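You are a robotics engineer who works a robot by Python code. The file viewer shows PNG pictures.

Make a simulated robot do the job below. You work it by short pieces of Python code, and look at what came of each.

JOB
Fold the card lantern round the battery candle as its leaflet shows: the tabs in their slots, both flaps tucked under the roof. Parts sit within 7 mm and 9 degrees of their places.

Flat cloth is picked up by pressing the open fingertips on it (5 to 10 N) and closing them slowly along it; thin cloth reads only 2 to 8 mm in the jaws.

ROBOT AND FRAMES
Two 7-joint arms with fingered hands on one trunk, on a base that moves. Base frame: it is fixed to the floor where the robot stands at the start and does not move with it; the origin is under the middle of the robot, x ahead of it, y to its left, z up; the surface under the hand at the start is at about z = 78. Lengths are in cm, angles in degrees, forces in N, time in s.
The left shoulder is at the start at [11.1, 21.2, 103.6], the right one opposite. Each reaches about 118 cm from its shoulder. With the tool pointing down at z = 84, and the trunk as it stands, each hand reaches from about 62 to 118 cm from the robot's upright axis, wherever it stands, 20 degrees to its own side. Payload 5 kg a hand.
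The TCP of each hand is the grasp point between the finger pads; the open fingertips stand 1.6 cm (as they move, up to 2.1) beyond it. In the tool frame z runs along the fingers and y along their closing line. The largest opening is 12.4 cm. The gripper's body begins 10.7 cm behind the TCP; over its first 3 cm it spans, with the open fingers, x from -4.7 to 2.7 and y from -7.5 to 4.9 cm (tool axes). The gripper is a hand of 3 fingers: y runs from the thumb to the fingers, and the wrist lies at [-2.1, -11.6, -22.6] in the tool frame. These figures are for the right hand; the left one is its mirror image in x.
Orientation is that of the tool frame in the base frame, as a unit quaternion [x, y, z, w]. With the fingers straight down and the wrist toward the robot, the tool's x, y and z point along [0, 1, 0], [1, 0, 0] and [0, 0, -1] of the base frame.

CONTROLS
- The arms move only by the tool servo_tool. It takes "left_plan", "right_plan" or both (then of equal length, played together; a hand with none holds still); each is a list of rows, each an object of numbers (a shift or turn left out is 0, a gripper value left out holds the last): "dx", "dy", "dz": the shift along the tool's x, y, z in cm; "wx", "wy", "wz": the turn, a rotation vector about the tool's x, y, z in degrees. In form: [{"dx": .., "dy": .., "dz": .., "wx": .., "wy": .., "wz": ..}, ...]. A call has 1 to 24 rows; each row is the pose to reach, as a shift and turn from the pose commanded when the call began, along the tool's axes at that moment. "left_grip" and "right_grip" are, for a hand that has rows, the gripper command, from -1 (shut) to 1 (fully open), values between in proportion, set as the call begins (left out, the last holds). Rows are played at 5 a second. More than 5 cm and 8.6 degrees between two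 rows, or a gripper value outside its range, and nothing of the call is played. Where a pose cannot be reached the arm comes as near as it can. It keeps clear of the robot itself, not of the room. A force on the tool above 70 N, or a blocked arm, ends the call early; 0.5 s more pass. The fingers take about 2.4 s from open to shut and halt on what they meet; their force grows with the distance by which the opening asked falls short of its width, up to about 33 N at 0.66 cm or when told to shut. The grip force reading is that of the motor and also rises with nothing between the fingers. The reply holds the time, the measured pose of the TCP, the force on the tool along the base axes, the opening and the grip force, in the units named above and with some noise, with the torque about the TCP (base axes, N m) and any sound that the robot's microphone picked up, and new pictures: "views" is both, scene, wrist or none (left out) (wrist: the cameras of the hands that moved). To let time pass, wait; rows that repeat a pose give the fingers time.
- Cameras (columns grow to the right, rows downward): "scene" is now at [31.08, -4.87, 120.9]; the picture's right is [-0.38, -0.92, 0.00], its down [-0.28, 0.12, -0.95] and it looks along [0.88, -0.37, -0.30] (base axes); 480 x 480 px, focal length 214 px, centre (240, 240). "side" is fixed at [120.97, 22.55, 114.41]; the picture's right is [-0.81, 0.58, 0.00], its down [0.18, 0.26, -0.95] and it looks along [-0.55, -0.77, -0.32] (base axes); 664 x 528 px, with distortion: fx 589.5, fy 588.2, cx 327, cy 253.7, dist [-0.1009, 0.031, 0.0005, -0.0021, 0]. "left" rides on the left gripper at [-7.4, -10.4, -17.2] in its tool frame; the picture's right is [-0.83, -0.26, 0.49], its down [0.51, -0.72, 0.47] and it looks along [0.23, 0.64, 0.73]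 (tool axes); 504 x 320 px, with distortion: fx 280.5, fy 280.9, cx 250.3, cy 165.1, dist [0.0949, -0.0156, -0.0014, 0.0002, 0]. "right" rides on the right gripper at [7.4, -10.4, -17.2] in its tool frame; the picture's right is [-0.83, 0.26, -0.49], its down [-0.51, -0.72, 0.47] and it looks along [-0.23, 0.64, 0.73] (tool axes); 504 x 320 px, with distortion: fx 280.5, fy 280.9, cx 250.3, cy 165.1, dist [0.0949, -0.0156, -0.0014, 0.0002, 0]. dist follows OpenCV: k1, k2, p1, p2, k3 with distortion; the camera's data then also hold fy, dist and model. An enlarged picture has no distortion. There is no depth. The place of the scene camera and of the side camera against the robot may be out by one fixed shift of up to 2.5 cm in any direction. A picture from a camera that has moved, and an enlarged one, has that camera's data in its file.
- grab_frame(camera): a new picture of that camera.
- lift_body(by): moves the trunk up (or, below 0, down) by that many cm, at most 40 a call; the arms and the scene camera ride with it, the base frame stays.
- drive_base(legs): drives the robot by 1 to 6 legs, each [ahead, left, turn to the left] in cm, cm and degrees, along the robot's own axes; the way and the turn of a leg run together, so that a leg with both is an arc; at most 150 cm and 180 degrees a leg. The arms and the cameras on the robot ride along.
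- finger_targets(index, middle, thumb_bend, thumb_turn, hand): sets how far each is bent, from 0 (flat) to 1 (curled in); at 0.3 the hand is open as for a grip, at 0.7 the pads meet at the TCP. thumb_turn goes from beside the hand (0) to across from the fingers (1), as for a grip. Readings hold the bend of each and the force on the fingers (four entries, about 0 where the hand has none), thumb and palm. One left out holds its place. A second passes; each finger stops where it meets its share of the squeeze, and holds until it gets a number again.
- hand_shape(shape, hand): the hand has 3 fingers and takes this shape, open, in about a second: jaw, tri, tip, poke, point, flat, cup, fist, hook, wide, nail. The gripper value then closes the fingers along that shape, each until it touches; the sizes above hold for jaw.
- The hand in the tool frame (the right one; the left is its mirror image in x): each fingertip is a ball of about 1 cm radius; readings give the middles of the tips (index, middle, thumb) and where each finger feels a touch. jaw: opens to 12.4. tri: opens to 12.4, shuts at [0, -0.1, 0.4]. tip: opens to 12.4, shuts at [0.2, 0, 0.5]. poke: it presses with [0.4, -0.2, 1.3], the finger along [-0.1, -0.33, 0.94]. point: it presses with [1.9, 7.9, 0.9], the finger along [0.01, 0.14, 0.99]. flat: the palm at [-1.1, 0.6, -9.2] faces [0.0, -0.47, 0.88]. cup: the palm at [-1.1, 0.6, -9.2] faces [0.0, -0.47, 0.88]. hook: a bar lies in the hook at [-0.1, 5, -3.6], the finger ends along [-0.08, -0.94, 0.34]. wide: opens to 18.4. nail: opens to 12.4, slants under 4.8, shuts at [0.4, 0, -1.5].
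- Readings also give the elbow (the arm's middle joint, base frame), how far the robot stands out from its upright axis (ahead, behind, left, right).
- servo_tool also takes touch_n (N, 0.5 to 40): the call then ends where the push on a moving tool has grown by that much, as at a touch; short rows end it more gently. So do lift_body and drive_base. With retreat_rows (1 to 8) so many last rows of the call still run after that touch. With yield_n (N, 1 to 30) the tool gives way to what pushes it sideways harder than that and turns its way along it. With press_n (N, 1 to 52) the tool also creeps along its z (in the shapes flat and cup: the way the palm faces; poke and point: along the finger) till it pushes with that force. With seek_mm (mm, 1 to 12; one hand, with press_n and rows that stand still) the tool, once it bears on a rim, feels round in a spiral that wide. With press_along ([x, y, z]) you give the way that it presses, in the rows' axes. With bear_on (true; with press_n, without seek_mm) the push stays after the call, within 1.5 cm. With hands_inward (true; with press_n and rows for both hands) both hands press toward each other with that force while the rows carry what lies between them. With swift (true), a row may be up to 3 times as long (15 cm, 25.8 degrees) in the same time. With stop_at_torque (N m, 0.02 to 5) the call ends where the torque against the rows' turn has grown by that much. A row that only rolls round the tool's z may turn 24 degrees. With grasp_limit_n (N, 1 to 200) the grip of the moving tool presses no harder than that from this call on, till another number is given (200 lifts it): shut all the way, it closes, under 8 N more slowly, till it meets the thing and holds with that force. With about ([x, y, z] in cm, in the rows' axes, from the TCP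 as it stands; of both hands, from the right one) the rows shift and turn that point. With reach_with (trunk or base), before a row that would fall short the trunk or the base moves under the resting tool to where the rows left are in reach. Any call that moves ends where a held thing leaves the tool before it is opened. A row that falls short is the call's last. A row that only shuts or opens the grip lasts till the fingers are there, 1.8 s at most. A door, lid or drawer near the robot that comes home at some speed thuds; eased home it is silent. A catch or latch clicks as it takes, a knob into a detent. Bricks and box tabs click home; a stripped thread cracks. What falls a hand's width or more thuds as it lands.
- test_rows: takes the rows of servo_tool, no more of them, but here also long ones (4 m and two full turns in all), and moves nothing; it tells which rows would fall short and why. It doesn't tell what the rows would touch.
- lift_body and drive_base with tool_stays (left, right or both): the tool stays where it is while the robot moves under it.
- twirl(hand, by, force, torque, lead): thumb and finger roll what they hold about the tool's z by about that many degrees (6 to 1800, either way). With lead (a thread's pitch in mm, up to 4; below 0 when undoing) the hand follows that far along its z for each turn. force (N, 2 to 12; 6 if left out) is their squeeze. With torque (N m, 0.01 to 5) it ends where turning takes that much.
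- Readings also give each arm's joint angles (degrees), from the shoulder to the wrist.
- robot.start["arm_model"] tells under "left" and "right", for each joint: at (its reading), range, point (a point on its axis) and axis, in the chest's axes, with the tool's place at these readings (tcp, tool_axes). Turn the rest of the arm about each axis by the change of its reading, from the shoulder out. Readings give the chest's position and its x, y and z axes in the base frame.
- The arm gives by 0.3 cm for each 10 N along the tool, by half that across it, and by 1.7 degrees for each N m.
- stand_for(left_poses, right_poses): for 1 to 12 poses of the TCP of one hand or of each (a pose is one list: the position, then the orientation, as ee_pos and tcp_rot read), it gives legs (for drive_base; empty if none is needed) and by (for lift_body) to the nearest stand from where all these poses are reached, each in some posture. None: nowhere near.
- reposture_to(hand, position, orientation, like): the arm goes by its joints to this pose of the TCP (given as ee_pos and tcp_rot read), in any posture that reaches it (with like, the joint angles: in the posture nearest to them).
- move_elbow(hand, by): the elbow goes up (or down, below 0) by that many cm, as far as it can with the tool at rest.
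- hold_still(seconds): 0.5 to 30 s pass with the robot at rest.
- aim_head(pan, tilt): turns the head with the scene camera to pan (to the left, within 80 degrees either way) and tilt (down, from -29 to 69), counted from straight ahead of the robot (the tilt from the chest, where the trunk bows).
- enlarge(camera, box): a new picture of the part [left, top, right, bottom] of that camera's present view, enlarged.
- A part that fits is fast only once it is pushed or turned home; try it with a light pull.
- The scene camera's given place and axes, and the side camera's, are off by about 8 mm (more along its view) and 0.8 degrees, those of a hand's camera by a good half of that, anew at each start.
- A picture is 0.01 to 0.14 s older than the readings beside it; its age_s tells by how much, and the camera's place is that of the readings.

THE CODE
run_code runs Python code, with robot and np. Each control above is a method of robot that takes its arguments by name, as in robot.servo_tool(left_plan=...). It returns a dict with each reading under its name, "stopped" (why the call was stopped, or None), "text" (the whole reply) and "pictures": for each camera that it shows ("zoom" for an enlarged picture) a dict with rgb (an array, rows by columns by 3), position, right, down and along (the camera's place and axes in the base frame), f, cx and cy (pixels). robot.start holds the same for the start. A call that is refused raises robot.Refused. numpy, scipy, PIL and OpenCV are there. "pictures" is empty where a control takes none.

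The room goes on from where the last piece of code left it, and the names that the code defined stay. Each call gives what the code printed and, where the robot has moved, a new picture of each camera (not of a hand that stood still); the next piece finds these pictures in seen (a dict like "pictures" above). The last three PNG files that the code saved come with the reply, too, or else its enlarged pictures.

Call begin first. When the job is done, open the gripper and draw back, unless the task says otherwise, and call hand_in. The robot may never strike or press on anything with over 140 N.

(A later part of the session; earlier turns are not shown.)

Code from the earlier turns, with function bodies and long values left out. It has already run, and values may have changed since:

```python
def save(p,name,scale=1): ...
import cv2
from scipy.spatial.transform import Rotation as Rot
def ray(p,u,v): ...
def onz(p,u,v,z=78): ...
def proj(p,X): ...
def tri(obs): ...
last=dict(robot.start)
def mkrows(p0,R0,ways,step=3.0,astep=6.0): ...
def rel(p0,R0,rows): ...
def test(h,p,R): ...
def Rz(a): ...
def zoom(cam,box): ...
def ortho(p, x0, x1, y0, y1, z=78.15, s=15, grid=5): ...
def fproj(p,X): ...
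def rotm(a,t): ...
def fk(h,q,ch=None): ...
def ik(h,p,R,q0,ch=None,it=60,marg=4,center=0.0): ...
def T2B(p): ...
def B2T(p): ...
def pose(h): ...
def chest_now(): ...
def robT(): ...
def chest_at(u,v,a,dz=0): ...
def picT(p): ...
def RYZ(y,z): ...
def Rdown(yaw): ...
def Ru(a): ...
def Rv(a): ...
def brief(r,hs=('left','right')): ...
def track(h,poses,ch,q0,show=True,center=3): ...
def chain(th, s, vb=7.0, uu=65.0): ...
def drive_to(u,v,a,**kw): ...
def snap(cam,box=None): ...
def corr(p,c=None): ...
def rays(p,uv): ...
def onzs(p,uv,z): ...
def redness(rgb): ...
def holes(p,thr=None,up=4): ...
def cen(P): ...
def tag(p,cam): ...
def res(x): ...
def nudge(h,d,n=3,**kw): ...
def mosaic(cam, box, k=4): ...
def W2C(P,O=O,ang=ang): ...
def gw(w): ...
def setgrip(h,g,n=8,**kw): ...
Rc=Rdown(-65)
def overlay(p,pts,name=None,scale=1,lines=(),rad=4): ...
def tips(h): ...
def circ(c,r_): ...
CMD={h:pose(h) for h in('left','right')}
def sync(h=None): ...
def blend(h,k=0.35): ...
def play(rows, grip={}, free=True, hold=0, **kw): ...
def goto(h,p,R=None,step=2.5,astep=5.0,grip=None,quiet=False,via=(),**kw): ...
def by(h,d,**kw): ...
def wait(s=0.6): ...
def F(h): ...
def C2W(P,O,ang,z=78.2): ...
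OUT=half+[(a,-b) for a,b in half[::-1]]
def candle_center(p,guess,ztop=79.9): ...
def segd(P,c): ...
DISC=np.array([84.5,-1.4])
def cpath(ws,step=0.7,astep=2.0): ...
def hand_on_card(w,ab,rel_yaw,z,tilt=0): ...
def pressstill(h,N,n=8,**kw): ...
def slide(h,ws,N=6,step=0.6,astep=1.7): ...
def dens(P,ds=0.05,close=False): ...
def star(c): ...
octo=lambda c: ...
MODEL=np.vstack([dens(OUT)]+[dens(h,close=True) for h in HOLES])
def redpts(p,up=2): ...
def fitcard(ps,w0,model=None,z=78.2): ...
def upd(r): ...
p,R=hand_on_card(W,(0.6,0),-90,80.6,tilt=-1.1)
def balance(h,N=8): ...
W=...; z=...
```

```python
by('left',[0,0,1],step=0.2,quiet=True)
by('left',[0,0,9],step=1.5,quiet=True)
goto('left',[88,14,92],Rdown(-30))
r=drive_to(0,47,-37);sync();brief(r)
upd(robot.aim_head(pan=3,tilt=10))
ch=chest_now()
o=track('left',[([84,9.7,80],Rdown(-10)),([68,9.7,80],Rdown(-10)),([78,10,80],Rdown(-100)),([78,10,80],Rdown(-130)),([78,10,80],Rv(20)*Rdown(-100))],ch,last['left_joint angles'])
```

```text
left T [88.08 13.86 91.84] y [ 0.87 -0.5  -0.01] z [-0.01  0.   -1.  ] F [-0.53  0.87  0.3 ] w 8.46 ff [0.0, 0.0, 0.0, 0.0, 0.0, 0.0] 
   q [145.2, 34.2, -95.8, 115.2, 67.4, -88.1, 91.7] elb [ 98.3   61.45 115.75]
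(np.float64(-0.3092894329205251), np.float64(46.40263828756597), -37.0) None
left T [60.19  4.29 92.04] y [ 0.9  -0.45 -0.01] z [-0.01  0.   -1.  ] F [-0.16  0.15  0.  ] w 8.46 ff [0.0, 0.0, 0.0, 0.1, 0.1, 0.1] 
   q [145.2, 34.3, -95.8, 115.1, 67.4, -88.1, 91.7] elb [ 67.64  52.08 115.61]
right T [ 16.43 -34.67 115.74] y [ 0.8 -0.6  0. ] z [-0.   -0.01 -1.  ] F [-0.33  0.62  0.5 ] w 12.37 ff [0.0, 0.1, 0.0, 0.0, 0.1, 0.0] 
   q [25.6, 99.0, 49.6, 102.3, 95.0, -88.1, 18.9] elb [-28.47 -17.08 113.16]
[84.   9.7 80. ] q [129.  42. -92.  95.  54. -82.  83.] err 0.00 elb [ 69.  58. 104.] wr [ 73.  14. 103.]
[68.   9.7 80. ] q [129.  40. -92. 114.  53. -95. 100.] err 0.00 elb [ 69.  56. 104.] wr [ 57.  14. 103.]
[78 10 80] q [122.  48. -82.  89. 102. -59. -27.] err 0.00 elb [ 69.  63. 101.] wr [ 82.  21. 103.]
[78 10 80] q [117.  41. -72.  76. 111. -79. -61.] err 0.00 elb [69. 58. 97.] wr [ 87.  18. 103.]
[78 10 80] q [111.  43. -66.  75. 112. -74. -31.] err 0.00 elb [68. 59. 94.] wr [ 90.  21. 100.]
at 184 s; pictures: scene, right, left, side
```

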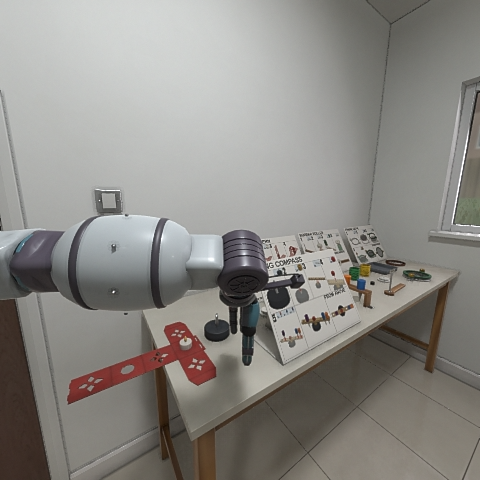

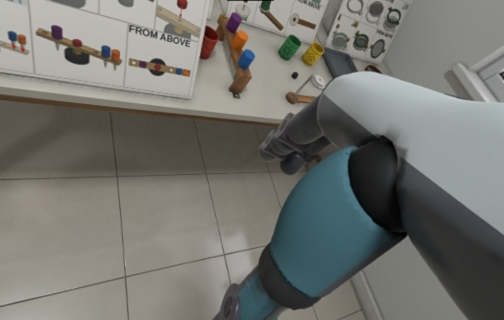

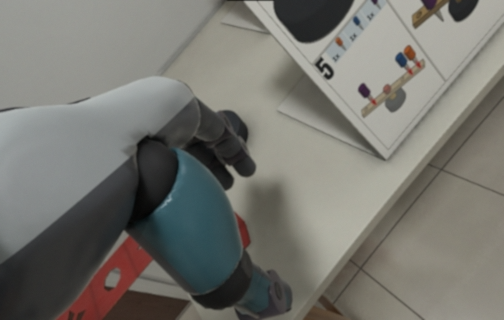

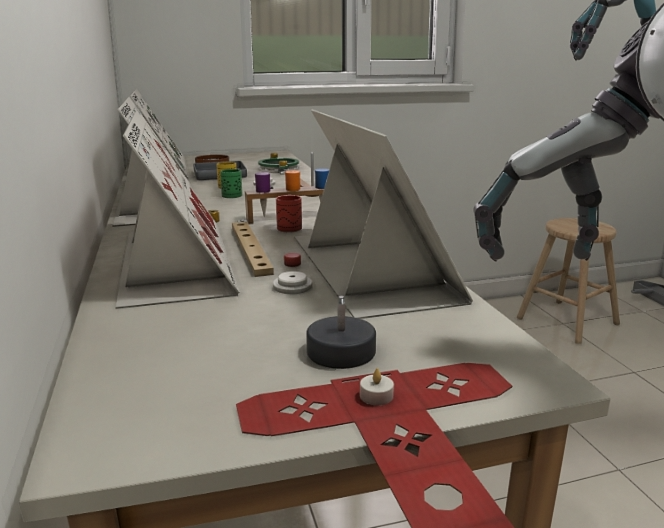

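```python
Ws=fitcard([snap('side',[220,350,520,450])],W,MODEL[MODEL[:,0]<7])
p,R=hand_on_card(W,(1.3,-0.7),-94,88,tilt=-0.6)
goto('left',p+[0,0,3],R,grip=gw(10.4),quiet=True)
goto('left',p-[0,0,6],R,step=1.5,hold=2)
z=snap('left');W=fitcard([z],W);print(W2C(tips('left'),W[:2],W[2]).ravel(),last['left_fingertips'])
```

```text
card [83.53  9.93 88.86] inl 0.79 n 2532
left T [84.72 10.82 81.95] y [ 1.   -0.08  0.01] z [ 0.01 -0.   -1.  ] F [ 0.03 -0.09  0.4 ] w 10.13 ff [0.1, 0.0, 0.0, 0.0, 0.0, 0.1] 
   q [138.7, 41.9, -102.7, 95.4, 59.0, -81.5, 89.8] elb [ 69.04  57.83 109.24]
card [83.48  9.72 88.96] inl 0.57 n 1073
[-0.22 -7.31  2.38 -7.43  1.52  5.07] [[-0.95, 6.16, 0.47], [1.65, 6.12, 0.41], [0.0, -6.3, 0.33]]
at 189 s; pictures: scene, left, side, 181_zoom.png
```

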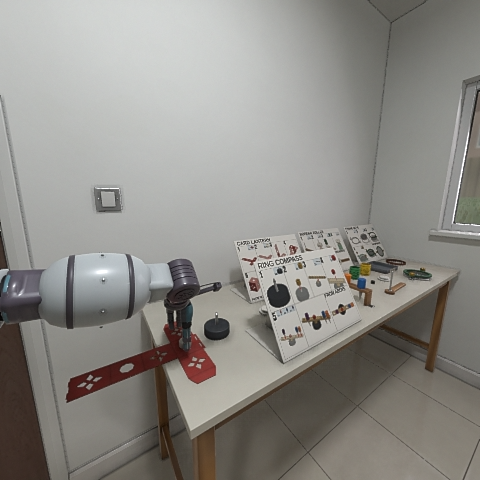

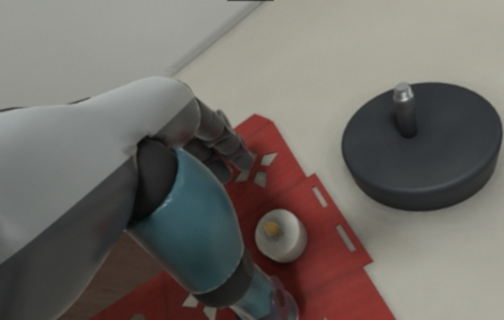

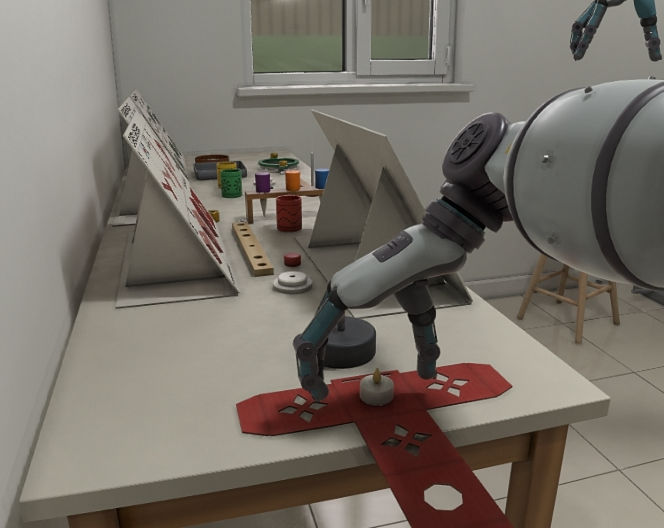

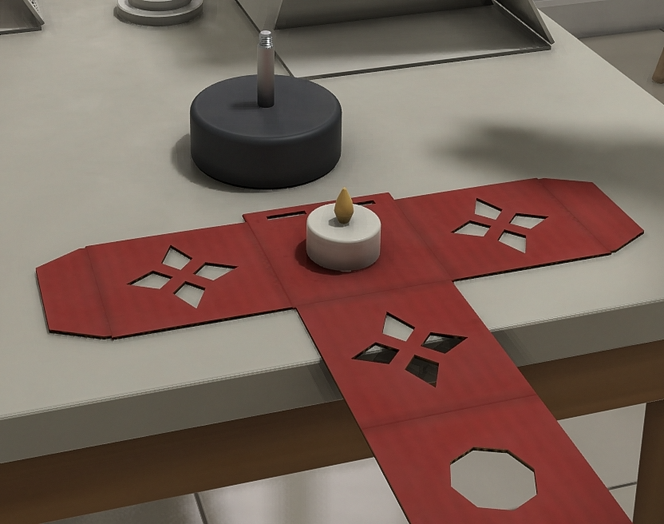

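```python
by('left',[-1.0,0.4,-1.4],step=0.5,quiet=True)
by('left',[0,0,-1.5],step=0.12,touch_n=2,quiet=True)
pressstill('left',8);balance('left')
for tgt in [(75,9.8,90),(67.5,9.8,90)]:
    r=slide('left',[W,tgt],N=8)
    z=snap('left');W=fitcard([z],tgt);print(W2C(tips('left'),W[:2],W[2]).ravel(),last['left_joint angles'])
    if r['stopped'] or np.linalg.norm(W[:2]-tgt[:2])>1.6 or abs(W[2]-tgt[2])>4:break
    balance('left')
by('left',[0,0,1],step=0.2,quiet=True)
by('left',[0,0,7],step=1.5,quiet=True)
```

```text
[83.7  11.28 79.76] [0.06 0.84 7.08] [-0.03, -0.21, 0.07] [0.0, 6.5, 0.0, 0.1, 2.4, 0.0] ['left_touch: [-, [1.24, 6.21, 1.61], [-0.25, -6.75, 1.37]]']
bal [0.1, 3.3, 0.0, 0.0, 4.2, 0.0]
[82.   11.16 79.67] [-0.12 -0.26  1.6 ] [0.0, 1.6, 0.1, 0.0, 0.0, 0.0] stopped in row 5 (left hand): the held thing left the tool; the commanded pose is now the measured one
card [75.12  9.85 81.29] inl 0.28 n 831
[  1.94 -12.81   4.45 -12.71   1.9   -0.09] [136.5, 42.6, -101.8, 99.6, 56.6, -83.2, 93.7]
at 200 s; pictures: scene, left, side
```

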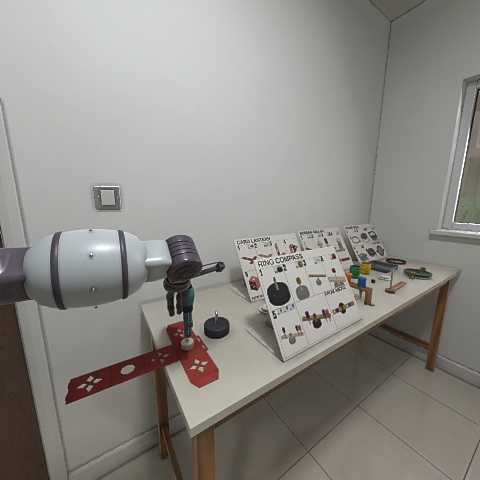

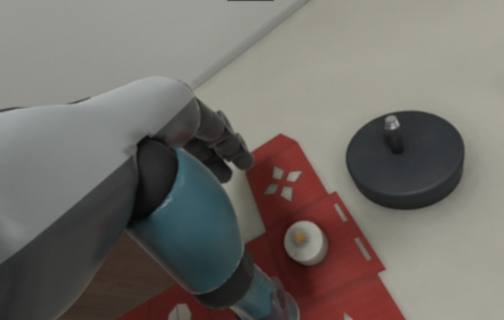

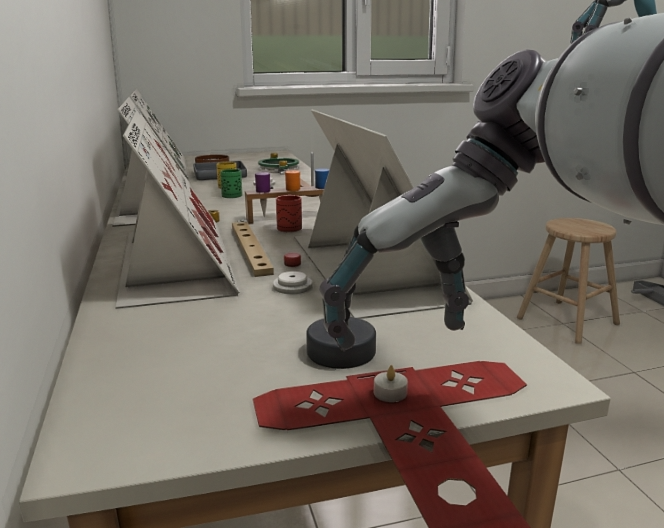

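```python
W=fitcard([snap('left')],(81.8,9.8,89))
p,R=hand_on_card(W,(1.6,0.3),-94,80.6,tilt=-0.9)
goto('left',p,R,step=1.2,quiet=True)
by('left',[0,0,-1.5],step=0.12,touch_n=2,quiet=True)
pressstill('left',10);balance('left',10)
for i in range(6):
    tgt=(max(67.5,W[0]-6),9.8,90)
    r=slide('left',[W,tgt],N=10,step=0.45)
    g=W.copy();g[:2]=pose('left')[0][:2]-[0,1.6]
    z=snap('left');W=fitcard([z],g);print(W2C(tips('left'),W[:2],W[2]).ravel())
    if W[0]<68.2 or abs(W[2]-90)>5:break
    if r['stopped']: pressstill('left',10)
    balance('left',10)
```

```text
card [81.64  9.66 87.48] inl 0.68 n 935
[81.31 11.27 79.63] [-0.38  0.26  9.03] [0.07, -0.02, 0.06] [0.0, 4.9, 0.0, 0.1, 4.3, 0.0] ['left_touch: [-, [1.37, 6.18, 1.58], [-0.46, -7.11, 1.22]]']
[75.39 11.35 79.56] [2.33 0.32 8.8 ] [0.0, 4.2, 0.0, 0.0, 6.1, 0.0] None
card [76.05  9.56 89.31] inl 0.65 n 1102
[ 0.57 -5.42  2.96 -5.44  2.14  6.95]
[69.49 11.66 79.59] [ 3.55  1.08 10.3 ] [0.0, 6.1, 0.0, 0.0, 4.4, 0.1] None
card [71.4   9.95 89.78] inl 0.69 n 1183
[ 0.49 -4.19  2.94 -4.28  1.99  8.05]
[65.51 11.47 79.68] [ 3.67  1.02 10.2 ] [0.0, 8.1, 0.0, 0.0, 4.6, 0.0] None
card [67.49  9.9  89.51] inl 0.68 n 1195
[ 0.41 -4.12  2.77 -4.25  1.77  8.14]
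at 215 s; pictures: scene, left, side
```

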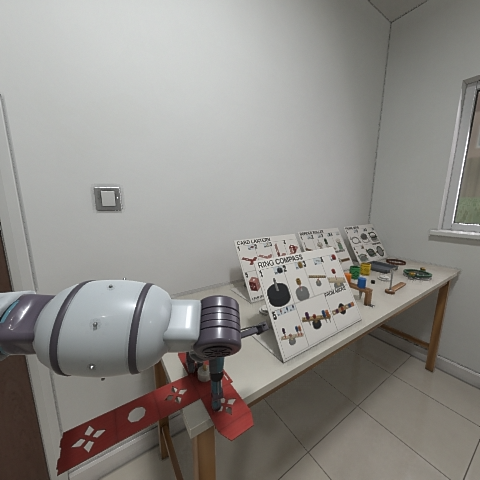

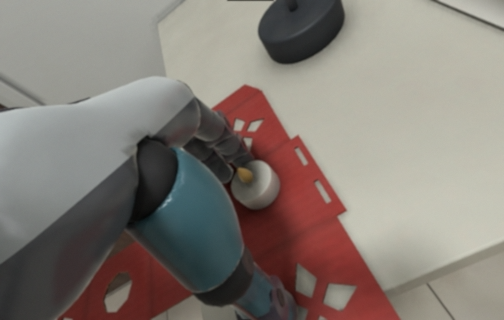

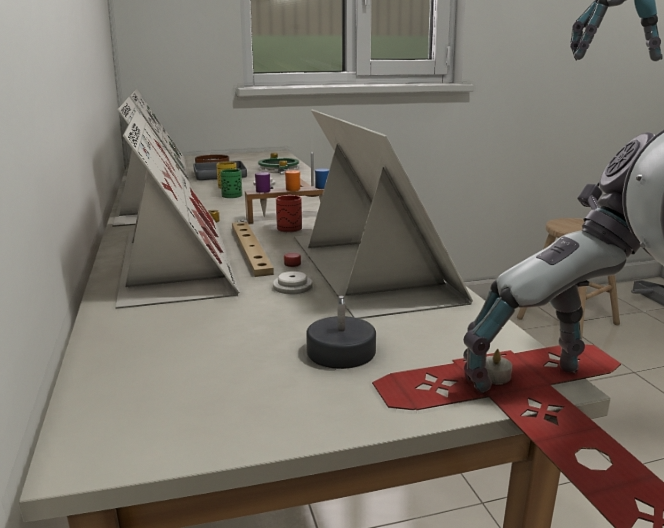

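```python
by('left',[0.3,0,1],step=0.2,quiet=True)
by('left',[0,0,8],step=1.5,quiet=True)
goto('left',[76,14,92],Rdown(-70),grip=gw(3.6));wait()
upd(robot.aim_head(pan=3,tilt=25))
zl=snap('left');W=fitcard([zl],W,MODEL[MODEL[:,0]<7])
Ws=fitcard([snap('side',[360,320,640,430])],W,MODEL[MODEL[:,0]<7])
z=mosaic('left',[260,120,460,300],3)
a=ortho(corr(z),W[0]-6,W[0]+6,W[1]-6,W[1]+6,z=78.2,s=45,grid=1);b=ortho(corr(z),W[0]-6,W[0]+6,W[1]-6,W[1]+6,z=79.9,s=45,grid=1)
save(np.hstack([np.array(a),np.array(b)]),'a.png')
```

```text
left T [76.08 14.08 91.64] y [ 0.34 -0.94  0.  ] z [ 0. -0. -1.] F [-0.94 -0.34 -0.5 ] w 3.7 ff [0.0, 0.1, 0.0, 0.1, 0.1, 0.1] 
   q [135.3, 55.4, -86.8, 104.2, 84.9, -62.2, 18.4] elb [ 67.73  69.22 108.19]
card [67.52  9.82 89.16] inl 0.71 n 1235
card [67.32  9.92 89.3 ] inl 0.77 n 2500
at 223 s; pictures: scene, left, side, a.png
```

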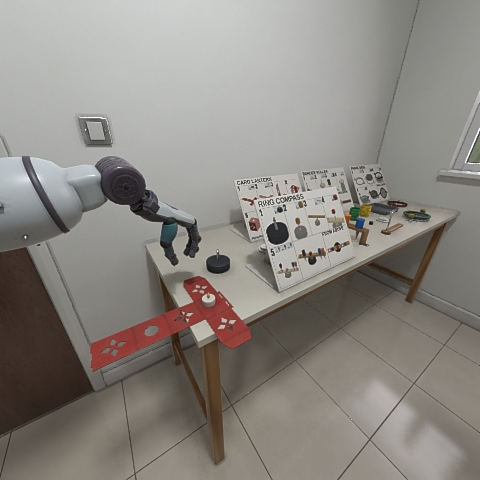

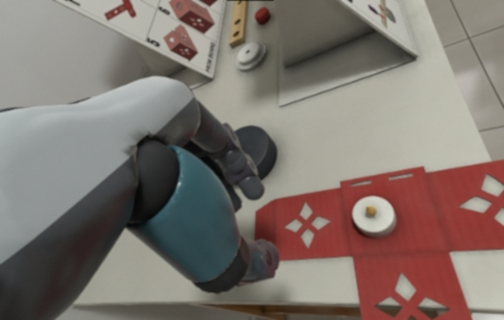

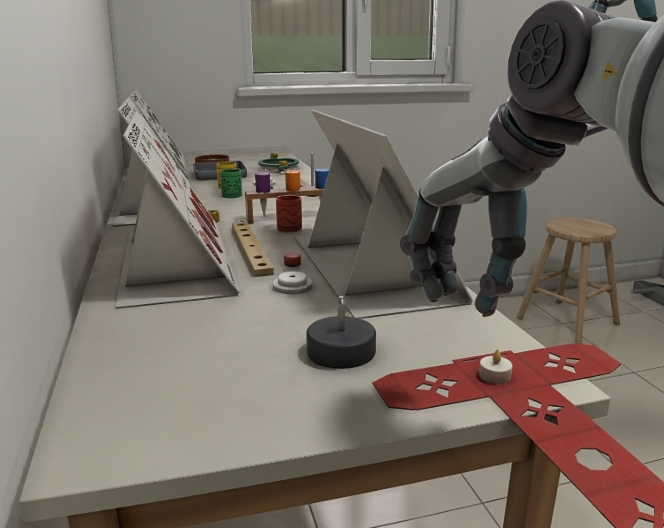

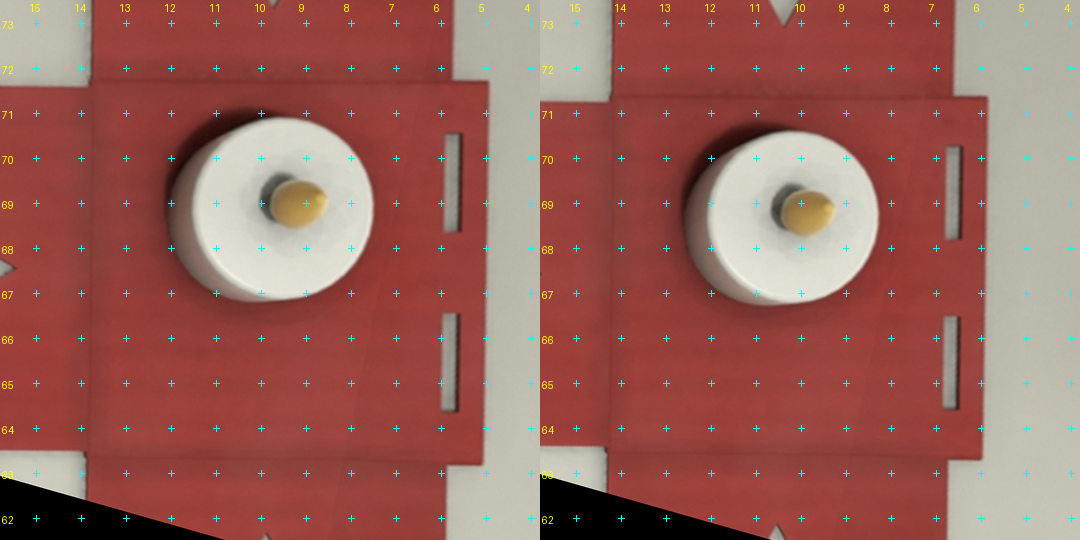

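```python
def candle_fit(p,guess,ztop=79.9):
    s=60;im=np.array(ortho(corr(p),guess[0]-3.2,guess[0]+3.2,guess[1]-3.2,guess[1]+3.2,z=ztop,s=s,grid=0)).astype(float)
    g=im[...,1];top=np.percentile(g,88);m=((g>0.86*top)).astype(np.uint8)
    k=np.zeros((int(3.9*s)|1,)*2,np.float32);c=k.shape[0]//2;cv2.circle(k,(c,c),int(1.85*s),1,-1)
    sc=cv2.filter2D(m.astype(np.float32),-1,k,borderType=cv2.BORDER_CONSTANT);ys,xs=np.where(sc>sc.max()*0.998)
    return np.array([guess[0]+3.2-(ys.mean()+.5)/s,guess[1]+3.2-(xs.mean()+.5)/s])
cc=candle_fit(z,(68.7,10.2));print(cc,W2C(cc,W[:2],W[2]))
tc=np.r_[cc,0]-Rc.apply([0.25,-0.1,0])
goto('left',tc+[0,0,85],Rc,grip=gw(5.2),quiet=True)
goto('left',tc+[0,0,80.6],Rc,step=0.7,hold=2,quiet=True)
goto('left',tc+[0,0,79.9],Rc,step=0.1,hold=1)
r=setgrip('left',-1,n=12,grasp_limit_n=6);brief(r,['left'])
p0=pose('left')[0]
by('left',[0,0,0.7],step=0.2,quiet=True)
tgt=np.r_[W[:2],0]-Rc.apply([0.25,-0.15,0])
goto('left',tgt+[0,0,p0[2]+0.6],step=0.3,hold=3)
z=snap('left',[160,120,400,300]);Wn=fitcard([z],W);pp,RR=pose('left')
overlay(z,[],'a.png',2,[C2W(OUT[:11],Wn[:2],Wn[2]),circ([Wn[0],Wn[1],pp[2]+79.9-p0[2]],1.9)])
```

```text
[68.68 10.18] [[ 0.38 -1.16]]
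left T [68.4  10.02 79.79] y [ 0.42 -0.91 -0.  ] z [-0. -0. -1.] F [0.21 0.29 0.4 ] w 5.09 ff [0.0, 0.0, 0.0, 0.1, 0.1, 0.0] 
   q [127.3, 51.4, -91.2, 112.9, 66.1, -58.3, 40.0] elb [ 68.48  65.45 103.82]
left T [68.41 10.02 79.8 ] y [ 0.42 -0.91 -0.  ] z [-0. -0. -1.] F [-0.08  0.5  -0.5 ] w 3.22 ff [1.7, 1.8, 0.1, 0.0, 3.7, 0.0] 
   q [127.3, 51.4, -91.2, 112.9, 66.1, -58.3, 40.0] elb [ 68.48  65.45 103.82]
left T [67.26  9.6  80.41] y [ 0.42 -0.91 -0.  ] z [-0.  0. -1.] F [0.27 0.42 0.  ] w 3.22 ff [1.7, 1.7, 0.0, 0.0, 3.7, 0.0] 
   q [128.4, 50.8, -91.7, 113.8, 66.0, -59.0, 41.7] elb [ 68.41  64.95 104.18]
card [67.37  9.88 89.08] inl 0.72 n 1680
at 234 s; pictures: scene, left, side, a.png
```

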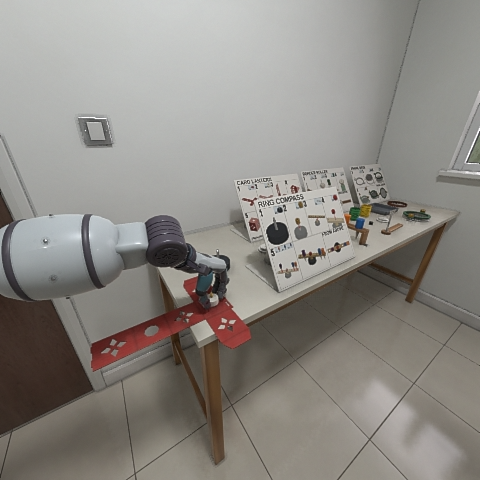

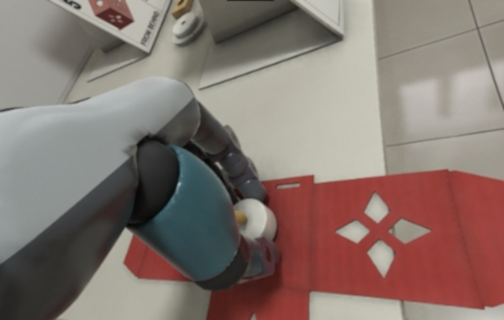

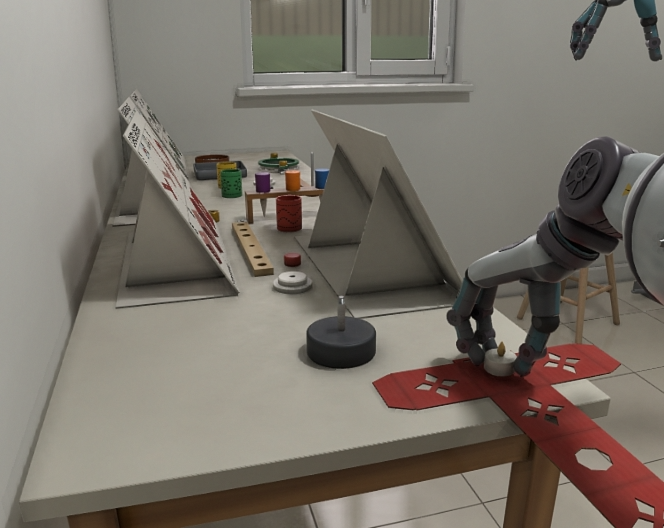

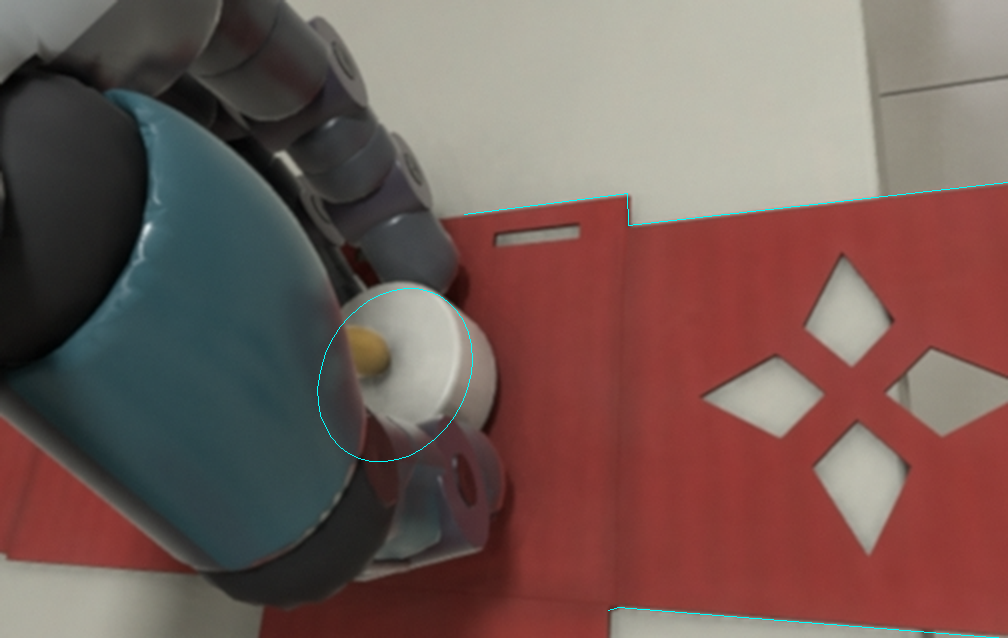

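```python
by('left',[-0.25,0.15,0],hold=2,quiet=True)
by('left',[0,0,-0.8],step=0.08,touch_n=1.2)
setgrip('left',gw(5),n=7)
by('left',[0,0,5],step=1,quiet=True)
goto('left',[76,14,92],Rdown(-70),grip=gw(3.6),quiet=True);wait()
zl=snap('left');W=fitcard([zl],W,MODEL[MODEL[:,0]<7])
z=snap('left',[310,170,440,260]);cc=candle_fit(z,W);print(cc,W2C(cc,W[:2],W[2]))
```

```text
left T [67.16  9.74 79.85] y [ 0.42 -0.91 -0.  ] z [-0.  0. -1.] F [0.77 0.81 0.1 ] w 3.22 ff [1.8, 3.1, 0.0, 0.0, 4.6, 0.0] 
   q [127.8, 50.9, -91.7, 114.2, 65.2, -58.9, 42.1] elb [ 68.57  65.32 103.85]
STOPPED stopped in row 10 (left hand): the force on the tool changed by as much as was asked; the commanded pose now lies on the row's line, as far along as the tool got
card [67.56  9.95 89.16] inl 0.73 n 1201
[67.57  9.91] [[-0.04 -0.01]]
at 244 s; pictures: scene, left, side, 233_zoom.png
```

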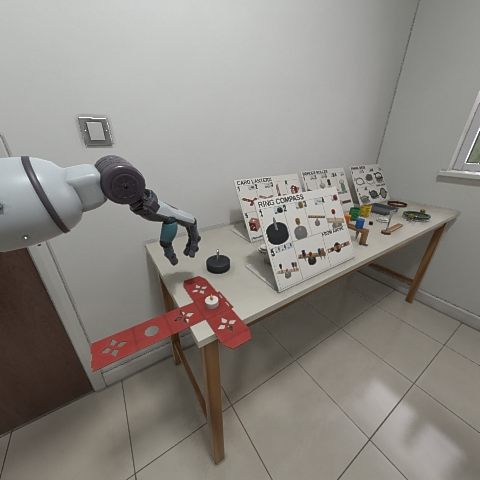

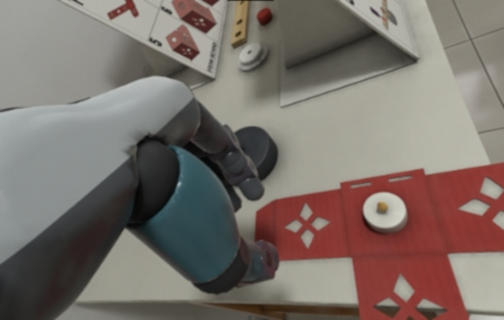

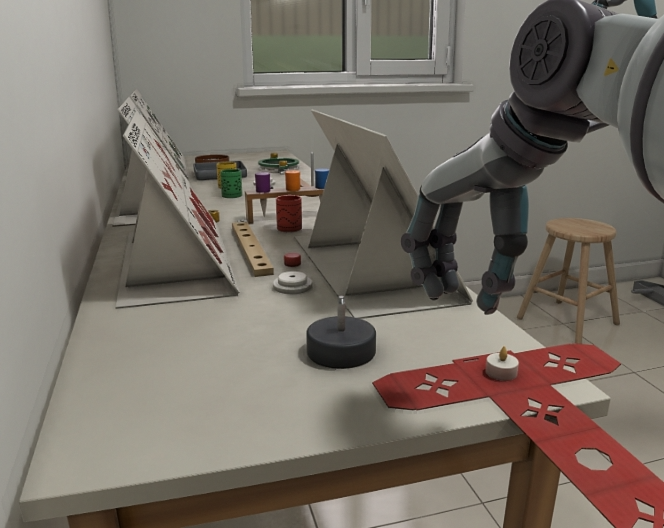

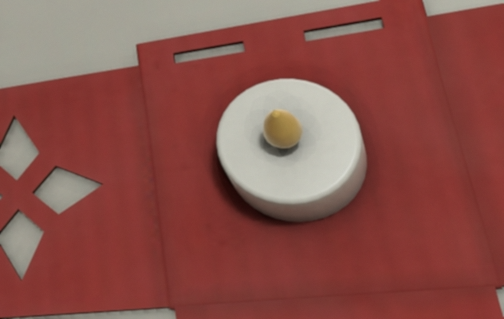

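```python
W=np.array([67.47,9.9,89.2])
H1,HH,DD=4.05,8.95,8.1
def CF(W): return np.array([W[0],W[1],78.1]),Rz(W[2])
def strip_frames(th,W):
    o,Rw=CF(W);p=np.array([H1,0,0.]);a=0;out=[]
    for L,t in zip([HH,DD,HH],th):
        a+=t;Rp=Rv(-a);out.append((o+Rw.apply(p),Rw*Rp));p=p+Rp.apply([L,0,0])
    return out   # panel frame: x along strip, y=b, z=inner normal
TILT=15
GP=np.array([3.1,2.9,0.0]);GR=RYZ([0,0,-1],[np.sin(np.radians(TILT)),-np.cos(np.radians(TILT)),0])
def pinch_pose(th,W,back=0):
    p,R=strip_frames(th,W)[2];Rt=R*GR
    return p+R.apply(GP)-Rt.apply([0,0,back]),Rt
ths=[(0,0,0),(20,15,5),(45,22,10),(70,26,12),(100,30,15),(90,40,45),(90,50,70),(85,60,100),(85,80,100),(90,90,90)]
ch=chest_now()
o=track('right',[pinch_pose(t,W) for t in ths[::-1]]+[pinch_pose((0,0,0),W,10)],ch,[55,10,-40,110,-50,-60,110],center=6)
print()
o2=track('right',[pinch_pose((0,0,0),W,10)]+[pinch_pose(t,W) for t in ths],ch,[130,10,-110,115,26,-58,-85],center=6)
print()
o3=track('right',[pinch_pose((0,0,0),W,10)]+[pinch_pose(t,W) for t in ths],ch,[80,20,-60,115,150,60,90],center=6)
```

```text
[64.5  5.9 84. ] q [ 54.   1. -35. 124. -34. -70. 113.] err 0.00 elb [ 9. 15. 59.] wr [42. 18. 88.]
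[64.5  6.7 86. ] q [ 55.   2. -37. 125. -37. -71. 111.] err 0.00 elb [10. 14. 59.] wr [42. 19. 89.]
[64.5  6.8 88.9] q [ 57.   6. -41. 124. -47. -64. 105.] err 0.00 elb [ 9. 10. 60.] wr [42. 19. 87.]
[64.5  5.1 90.7] q [ 60.  17. -44. 121. -64. -47. 101.] err 0.00 elb [ 5.  2. 62.] wr [42. 14. 83.]
[64.5  5.7 93.5] q [ 67.  26. -49. 118. -82. -34. 100.] err 0.00 elb [ 3. -6. 67.] wr [42.  9. 82.]
[64.5  4.7 94.9] q [ 82.  39. -61. 116. -99. -30. 105.] err 0.00 elb [  2. -16.  77.] wr [42.  1. 83.]
[64.6 15.2 97.5] q [ 85.  36. -59. 121. -93.  -4.  70.] err 0.00 elb [  5. -16.  78.] wr [42.  6. 90.]
[64.8 24.2 94.9] q [  76.   22.  -48.  125. -121.   32.   66.] err 0.00 elb [10. -7. 70.] wr [42. 12. 94.]
[64.9 31.4 87.8] q [  80.   17.  -58.  127. -141.   55.   56.] err 0.00 elb [16. -5. 71.] wr [42. 21. 94.]
[64.9 34.1 78.1] q [ 101.   15.  -87.  124. -159.   71.   59.] err 0.00 elb [24. -9. 83.] wr [43. 31. 90.]
[55.2 31.7 78.1] q [ 107.   23.  -95.  138. -160.   73.   69.] err 0.66 elb [ 21. -14.  88.] wr [33. 28. 90.]

[55.2 31.7 78.1] q [ 115.   21. -103.  138.   17.  -70. -102.] err 0.00 elb [ 23. -15.  93.] wr [33. 28. 90.]
[64.9 34.1 78.1] q [ 113.   14.  -97.  124.   22.  -66. -109.] err 0.00 elb [ 27. -11.  91.] wr [43. 31. 90.]
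[64.9 31.4 87.8] q [105.  25. -81. 127.  30. -40. -95.] err 0.00 elb [ 19. -15.  87.] wr [42. 21. 94.]
[64.8 24.2 94.9] q [ 94.  32. -67. 125.  37. -16. -81.] err 0.00 elb [ 11. -16.  81.] wr [42. 12. 94.]
[64.6 15.2 97.5] q [ 82.  34. -55. 121.  44.   0. -69.] err 0.00 elb [  5. -14.  75.] wr [42.  6. 90.]
[64.5  4.7 94.9] q [ 67.  29. -41. 116.  55.  14. -58.] err 0.00 elb [ 2. -7. 68.] wr [42.  1. 83.]
[64.5  5.7 93.5] q [ 49.   2. -23. 118.  67.   2. -67.] err 0.00 elb [ 5. 15. 58.] wr [42.  9. 82.]
[64.5  5.1 90.7] q [ 41. -15. -19. 121. -39. -13.  52.] err 0.00 elb [ 9. 31. 59.] wr [42. 14. 83.]
[64.5  6.8 88.9] q [ 53.   1. -36. 124. -47. -59.  99.] err 0.00 elb [ 9. 16. 59.] wr [42. 19. 87.]
[64.5  6.7 86. ] q [ 54.   1. -36. 125. -37. -70. 110.] err 0.00 elb [10. 15. 59.] wr [42. 19. 89.]
[64.5  5.9 84. ] q [ 54.   1. -35. 124. -34. -70. 113.] err 0.00 elb [ 9. 15. 59.] wr [42. 18. 88.]

[55.2 31.7 78.1] q [ 154.    3. -143.  136.  160.   53.  144.] err 6.13 elb [ 31.  -4. 122.] wr [33. 22. 86.]
[64.9 34.1 78.1] q [ 166.  -12. -143.  123.  160.   37.  167.] err 5.68 elb [ 34.   9. 130.] wr [45. 25. 90.]
[64.9 31.4 87.8] q [ 150.   14. -126.  127.  160.   34.  168.] err 0.20 elb [ 26. -11. 120.] wr [42. 21. 94.]
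[64.8 24.2 94.9] q [112.  35. -87. 125. 160.  14. 165.] err 0.00 elb [ 12. -20.  93.] wr [42. 12. 94.]
[64.6 15.2 97.5] q [ 77.  30. -51. 121. 160.  -1. 168.] err 1.80 elb [  5. -11.  72.] wr [42.  7. 89.]
[64.5  4.7 94.9] q [ 52.   6. -26. 115. 160. -10. 168.] err 6.74 elb [ 5. 12. 59.] wr [44.  8. 80.]
[64.5  5.7 93.5] q [ 40. -19. -21. 119. 160.  -1. 168.] err 8.45 elb [10. 34. 60.] wr [44. 18. 83.]
[64.5  5.1 90.7] q [ 37. -19. -22. 126. 160.  15. 168.] err 17.60 elb [ 8. 35. 59.] wr [40. 19. 85.]
[64.5  6.8 88.9] q [ 33. -19. -24. 133. 160.  30. 168.] err 30.28 elb [ 6. 37. 59.] wr [35. 20. 87.]
[64.5  6.7 86. ] q [ 33. -19. -23. 136. 160.  40. 168.] err 37.87 elb [ 5. 37. 59.] wr [34. 19. 88.]
[64.5  5.9 84. ] q [ 34. -19. -21. 135. 160.  45. 168.] err 39.76 elb [ 6. 36. 59.] wr [34. 18. 88.]
at 244 s; pictures: none, as the robot has not moved
```

```python
r=drive_to(-6,47,-37);sync()
def level(R,tp):
    # turn about tool x so that thumb and lowest finger are level
    best=None
    for t in np.arange(-20,20,0.05):
        Rt=R*Rot.from_euler('x',t,degrees=True);zz=Rt.apply(tp)[:,2];e=abs(min(zz[:2])-zz[2])
        if best is None or e<best[0]:best=(e,Rt,zz[2])
    return best[1],best[2]
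tpL=np.array(last['left_fingertips']);print(tpL)
RL,dz=level(Rdown(-112)*Rot.from_euler('y',-22,degrees=True),tpL);print(RL.as_matrix(),dz)
RL2,dz2=level(Rdown(-112)*Rot.from_euler('y',22,degrees=True),tpL);print(RL2.as_matrix(),dz2)
```

```text
(np.float64(-6.144814214203173), np.float64(47.29030406196313), -37.0) None
[[-0.83  2.69  0.44]
 [ 1.5   2.81  0.5 ]
 [-0.06 -2.92  0.3 ]]
[[ 0.86 -0.32 -0.4 ]
 [-0.35 -0.94  0.01]
 [-0.37  0.13 -0.92]] -0.6435919424998251
[[ 0.86 -0.4   0.32]
 [-0.35 -0.91 -0.21]
 [ 0.37  0.07 -0.92]] -0.5168642919590085
at 245 s; pictures: scene, right, left, side
```

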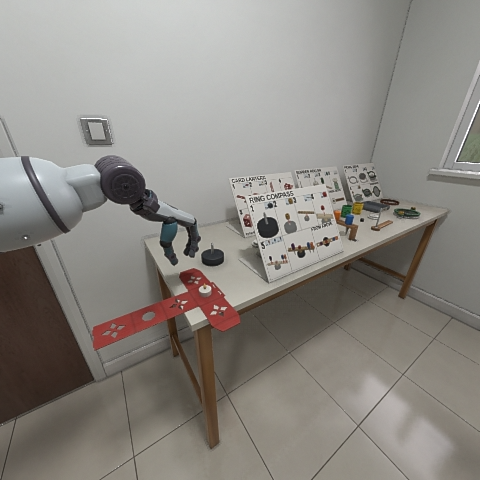

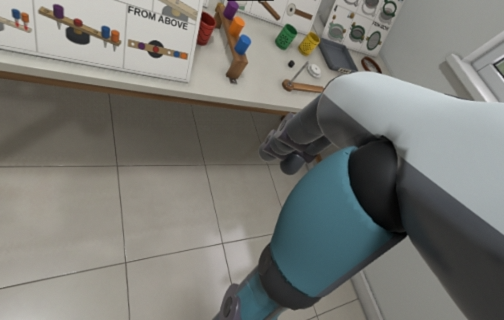

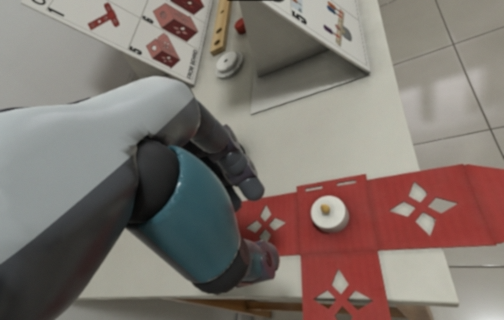

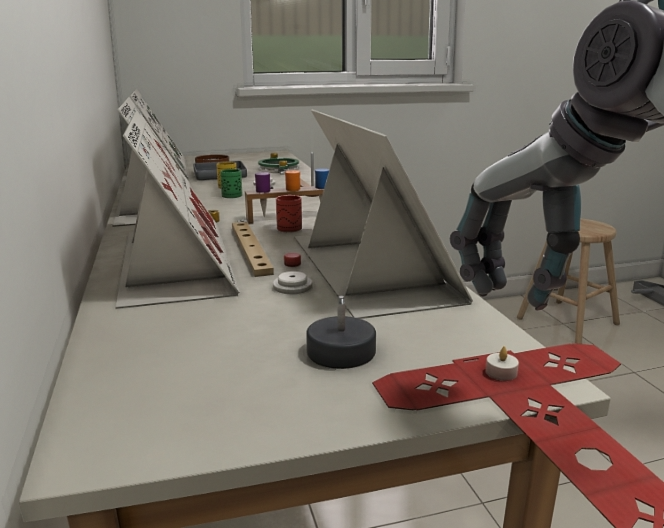

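```python
W=fitcard([snap('left')],W,MODEL[MODEL[:,0]<7])
pL=C2W([(0.2,-8.2)],W[:2],W[2],79.2-dz)[0]
test('left',pL,RL)
goto('left',pL+[2,0,8],RL)
goto('left',pL+[0,0,1],RL,step=1,quiet=True)
by('left',[0,0,-1.6],step=0.12,touch_n=2)
print(W2C(tips('left'),W[:2],W[2]).ravel())
def down_in_tool(h): return [float(v) for v in CMD[h][1].inv().apply([0,0,-1])]
r=pressstill('left',7,press_along=down_in_tool('left'))
def arm_clear(h,th_list,W):
    pp,RR,pts,axs=fk(h,last[h+'_joint angles']);w,e=pts[5],pts[3];d=(e-w)/np.linalg.norm(e-w)
    sph=[(w,5.5),(w+d*11,7),(w+d*16,8.2),(w+d*22,7.5),(w+d*30,5.5),(e,7),(pp+RR@[-7.4 if h=='left' else 7.4,-10.4,-17.2],2.8)]
    for th in th_list:
        X=np.vstack([p+R.apply([[s,b,0] for s in np.linspace(0,9,5) for b in(-4.1,0,4.1)]) for p,R in strip_frames(th,W)])
        print(th,[round(float(np.linalg.norm(X-c,axis=1).min()-r_),1) for c,r_ in sph])
arm_clear('left',[(20,15,5),(35,20,8),(50,22,10),(70,26,12)],W)
```

```text
card [67.71  9.93 89.25] inl 0.68 n 1278
every row is in reach
left fingertips at the last pose, as now bent (base frame): [[72.2, -17.9, 80.1], [73.8, -19.4, 79.3], [76.3, -14.1, 79.3]]
left T [77.63 10.07 87.92] y [-0.32 -0.94  0.14] z [-0.4   0.   -0.92] F [-0.13  0.06  0.2 ] w 3.58 ff [0.0, 0.1, 0.0, 0.0, 0.0, 0.0] 
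   q [122.1, 35.5, -72.9, 53.5, 126.1, -86.9, -47.6] elb [ 63.33  53.21 100.93]
left T [75.85 10.07 80.36] y [-0.32 -0.94  0.13] z [-0.4   0.01 -0.92] F [-0.32 -0.01  0.1 ] w 3.58 ff [0.0, 0.0, 0.0, 0.0, 0.3, 0.1] 
   q [117.2, 37.2, -74.6, 58.2, 125.8, -81.2, -49.3] elb [63.06 55.01 97.33]
STOPPED stopped in row 7 (left hand): the force on the tool changed by as much as was asked; the commanded pose now lies on the row's line, as far along as the tool got
[-2.   -6.41 -2.9  -8.36  3.02 -8.87]
[75.89 10.07 80.33] [1.4  0.49 6.48] [0.13, -0.13, -0.03] [0.0, 0.0, 0.0, 0.0, 6.9, 0.0] ['left_touch: [-, -, [0.69, -3.11, 1.49]]']
(20, 15, 5) [18.6, 8.2, 3.0, 0.6, 4.4, 12.7, 12.5]
(35, 20, 8) [15.1, 4.7, 0.6, 1.2, 8.0, 17.7, 7.4]
(50, 22, 10) [13.2, 5.9, 4.6, 7.5, 14.9, 24.5, 5.0]
(70, 26, 12) [13.7, 10.4, 10.6, 14.4, 22.1, 31.6, 7.4]
at 254 s; pictures: scene, left, side
```

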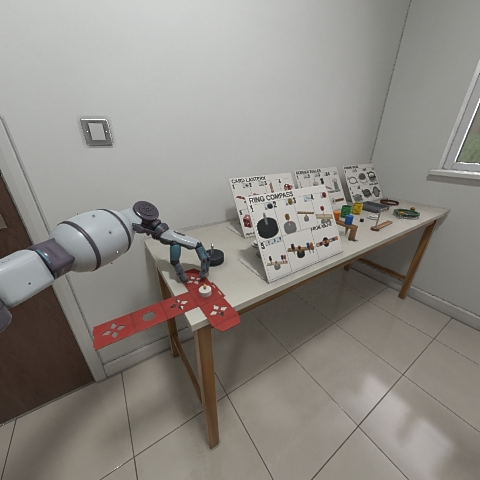

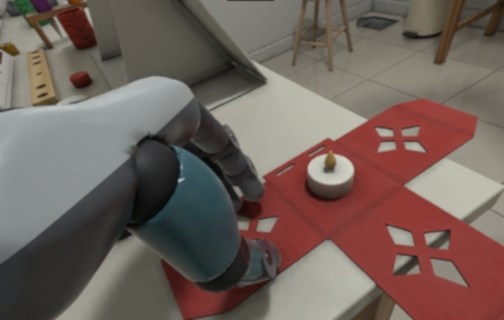

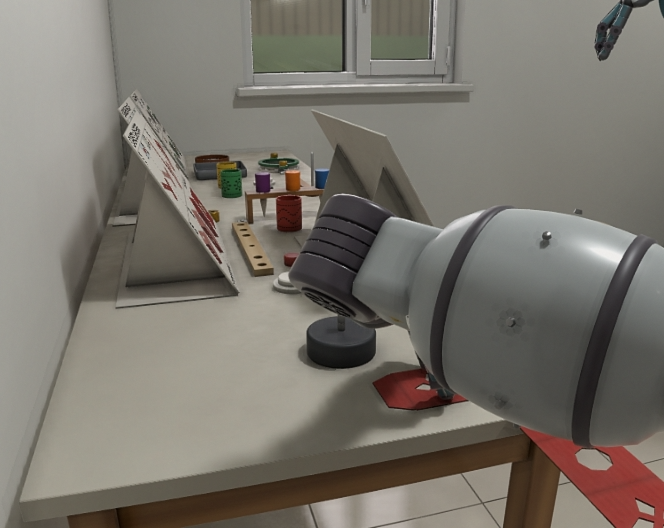

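```python
by('left',[0,0,1.5],step=0.4,quiet=True)
r=upd(robot.move_elbow(hand='left',by=12));brief(r,['left'])
RL=RL*Rot.from_euler('x',4.0,degrees=True)
goto('left',pL+[0,0,1],RL,step=0.5,quiet=True)
by('left',[0,0,-1.6],step=0.12,touch_n=2)
r=pressstill('left',7,press_along=down_in_tool('left'))
arm_clear('left',[(20,15,5),(35,20,8),(50,22,10),(70,26,12),(15,25,15),(30,35,25),(45,38,28)],W)
```

```text
left T [75.87  9.99 81.25] y [-0.32 -0.94  0.13] z [-0.39  0.01 -0.92] F [ 0.2  -0.25 -0.2 ] w 3.47 ff [0.0, 0.1, 0.0, 0.0, 0.1, 0.0] 
   q [138.5, 35.5, -118.2, 58.5, 160.3, -70.9, -63.2] elb [ 63.05  53.57 109.52]
left T [75.92  9.96 80.25] y [-0.34 -0.94  0.07] z [-0.38  0.07 -0.92] F [ 0.38  0.14 -0.2 ] w 3.49 ff [0.0, 0.3, 0.0, 0.0, 0.0, 0.0] 
   q [133.5, 34.9, -108.9, 56.2, 149.7, -74.6, -58.5] elb [ 63.24  52.4  106.82]
STOPPED stopped in row 5 (left hand): the force on the tool changed by as much as was asked; the commanded pose now lies on the row's line, as far along as the tool got
[75.88  9.87 80.24] [-0.26 -0.69  6.17] [-0.19, 0.08, 0.01] [0.0, 6.8, 0.1, 0.0, 0.2, 0.1] ['left_touch: [-, [2.16, 2.45, 1.53], -]']
(20, 15, 5) [19.3, 10.1, 5.9, 4.8, 8.6, 15.8, 13.3]
(35, 20, 8) [15.5, 5.1, 1.1, 1.4, 8.0, 17.5, 8.1]
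(50, 22, 10) [13.2, 5.0, 3.1, 5.7, 13.2, 22.9, 4.9]
(70, 26, 12) [13.2, 10.0, 10.2, 14.1, 21.8, 31.5, 6.8]
(15, 25, 15) [18.7, 8.5, 4.3, 3.6, 8.4, 16.4, 12.4]
(30, 35, 25) [13.7, 4.8, 2.5, 4.8, 12.2, 21.8, 5.7]
(45, 38, 28) [12.7, 7.4, 7.0, 10.4, 17.8, 27.2, 5.1]
at 261 s; pictures: scene, side
```

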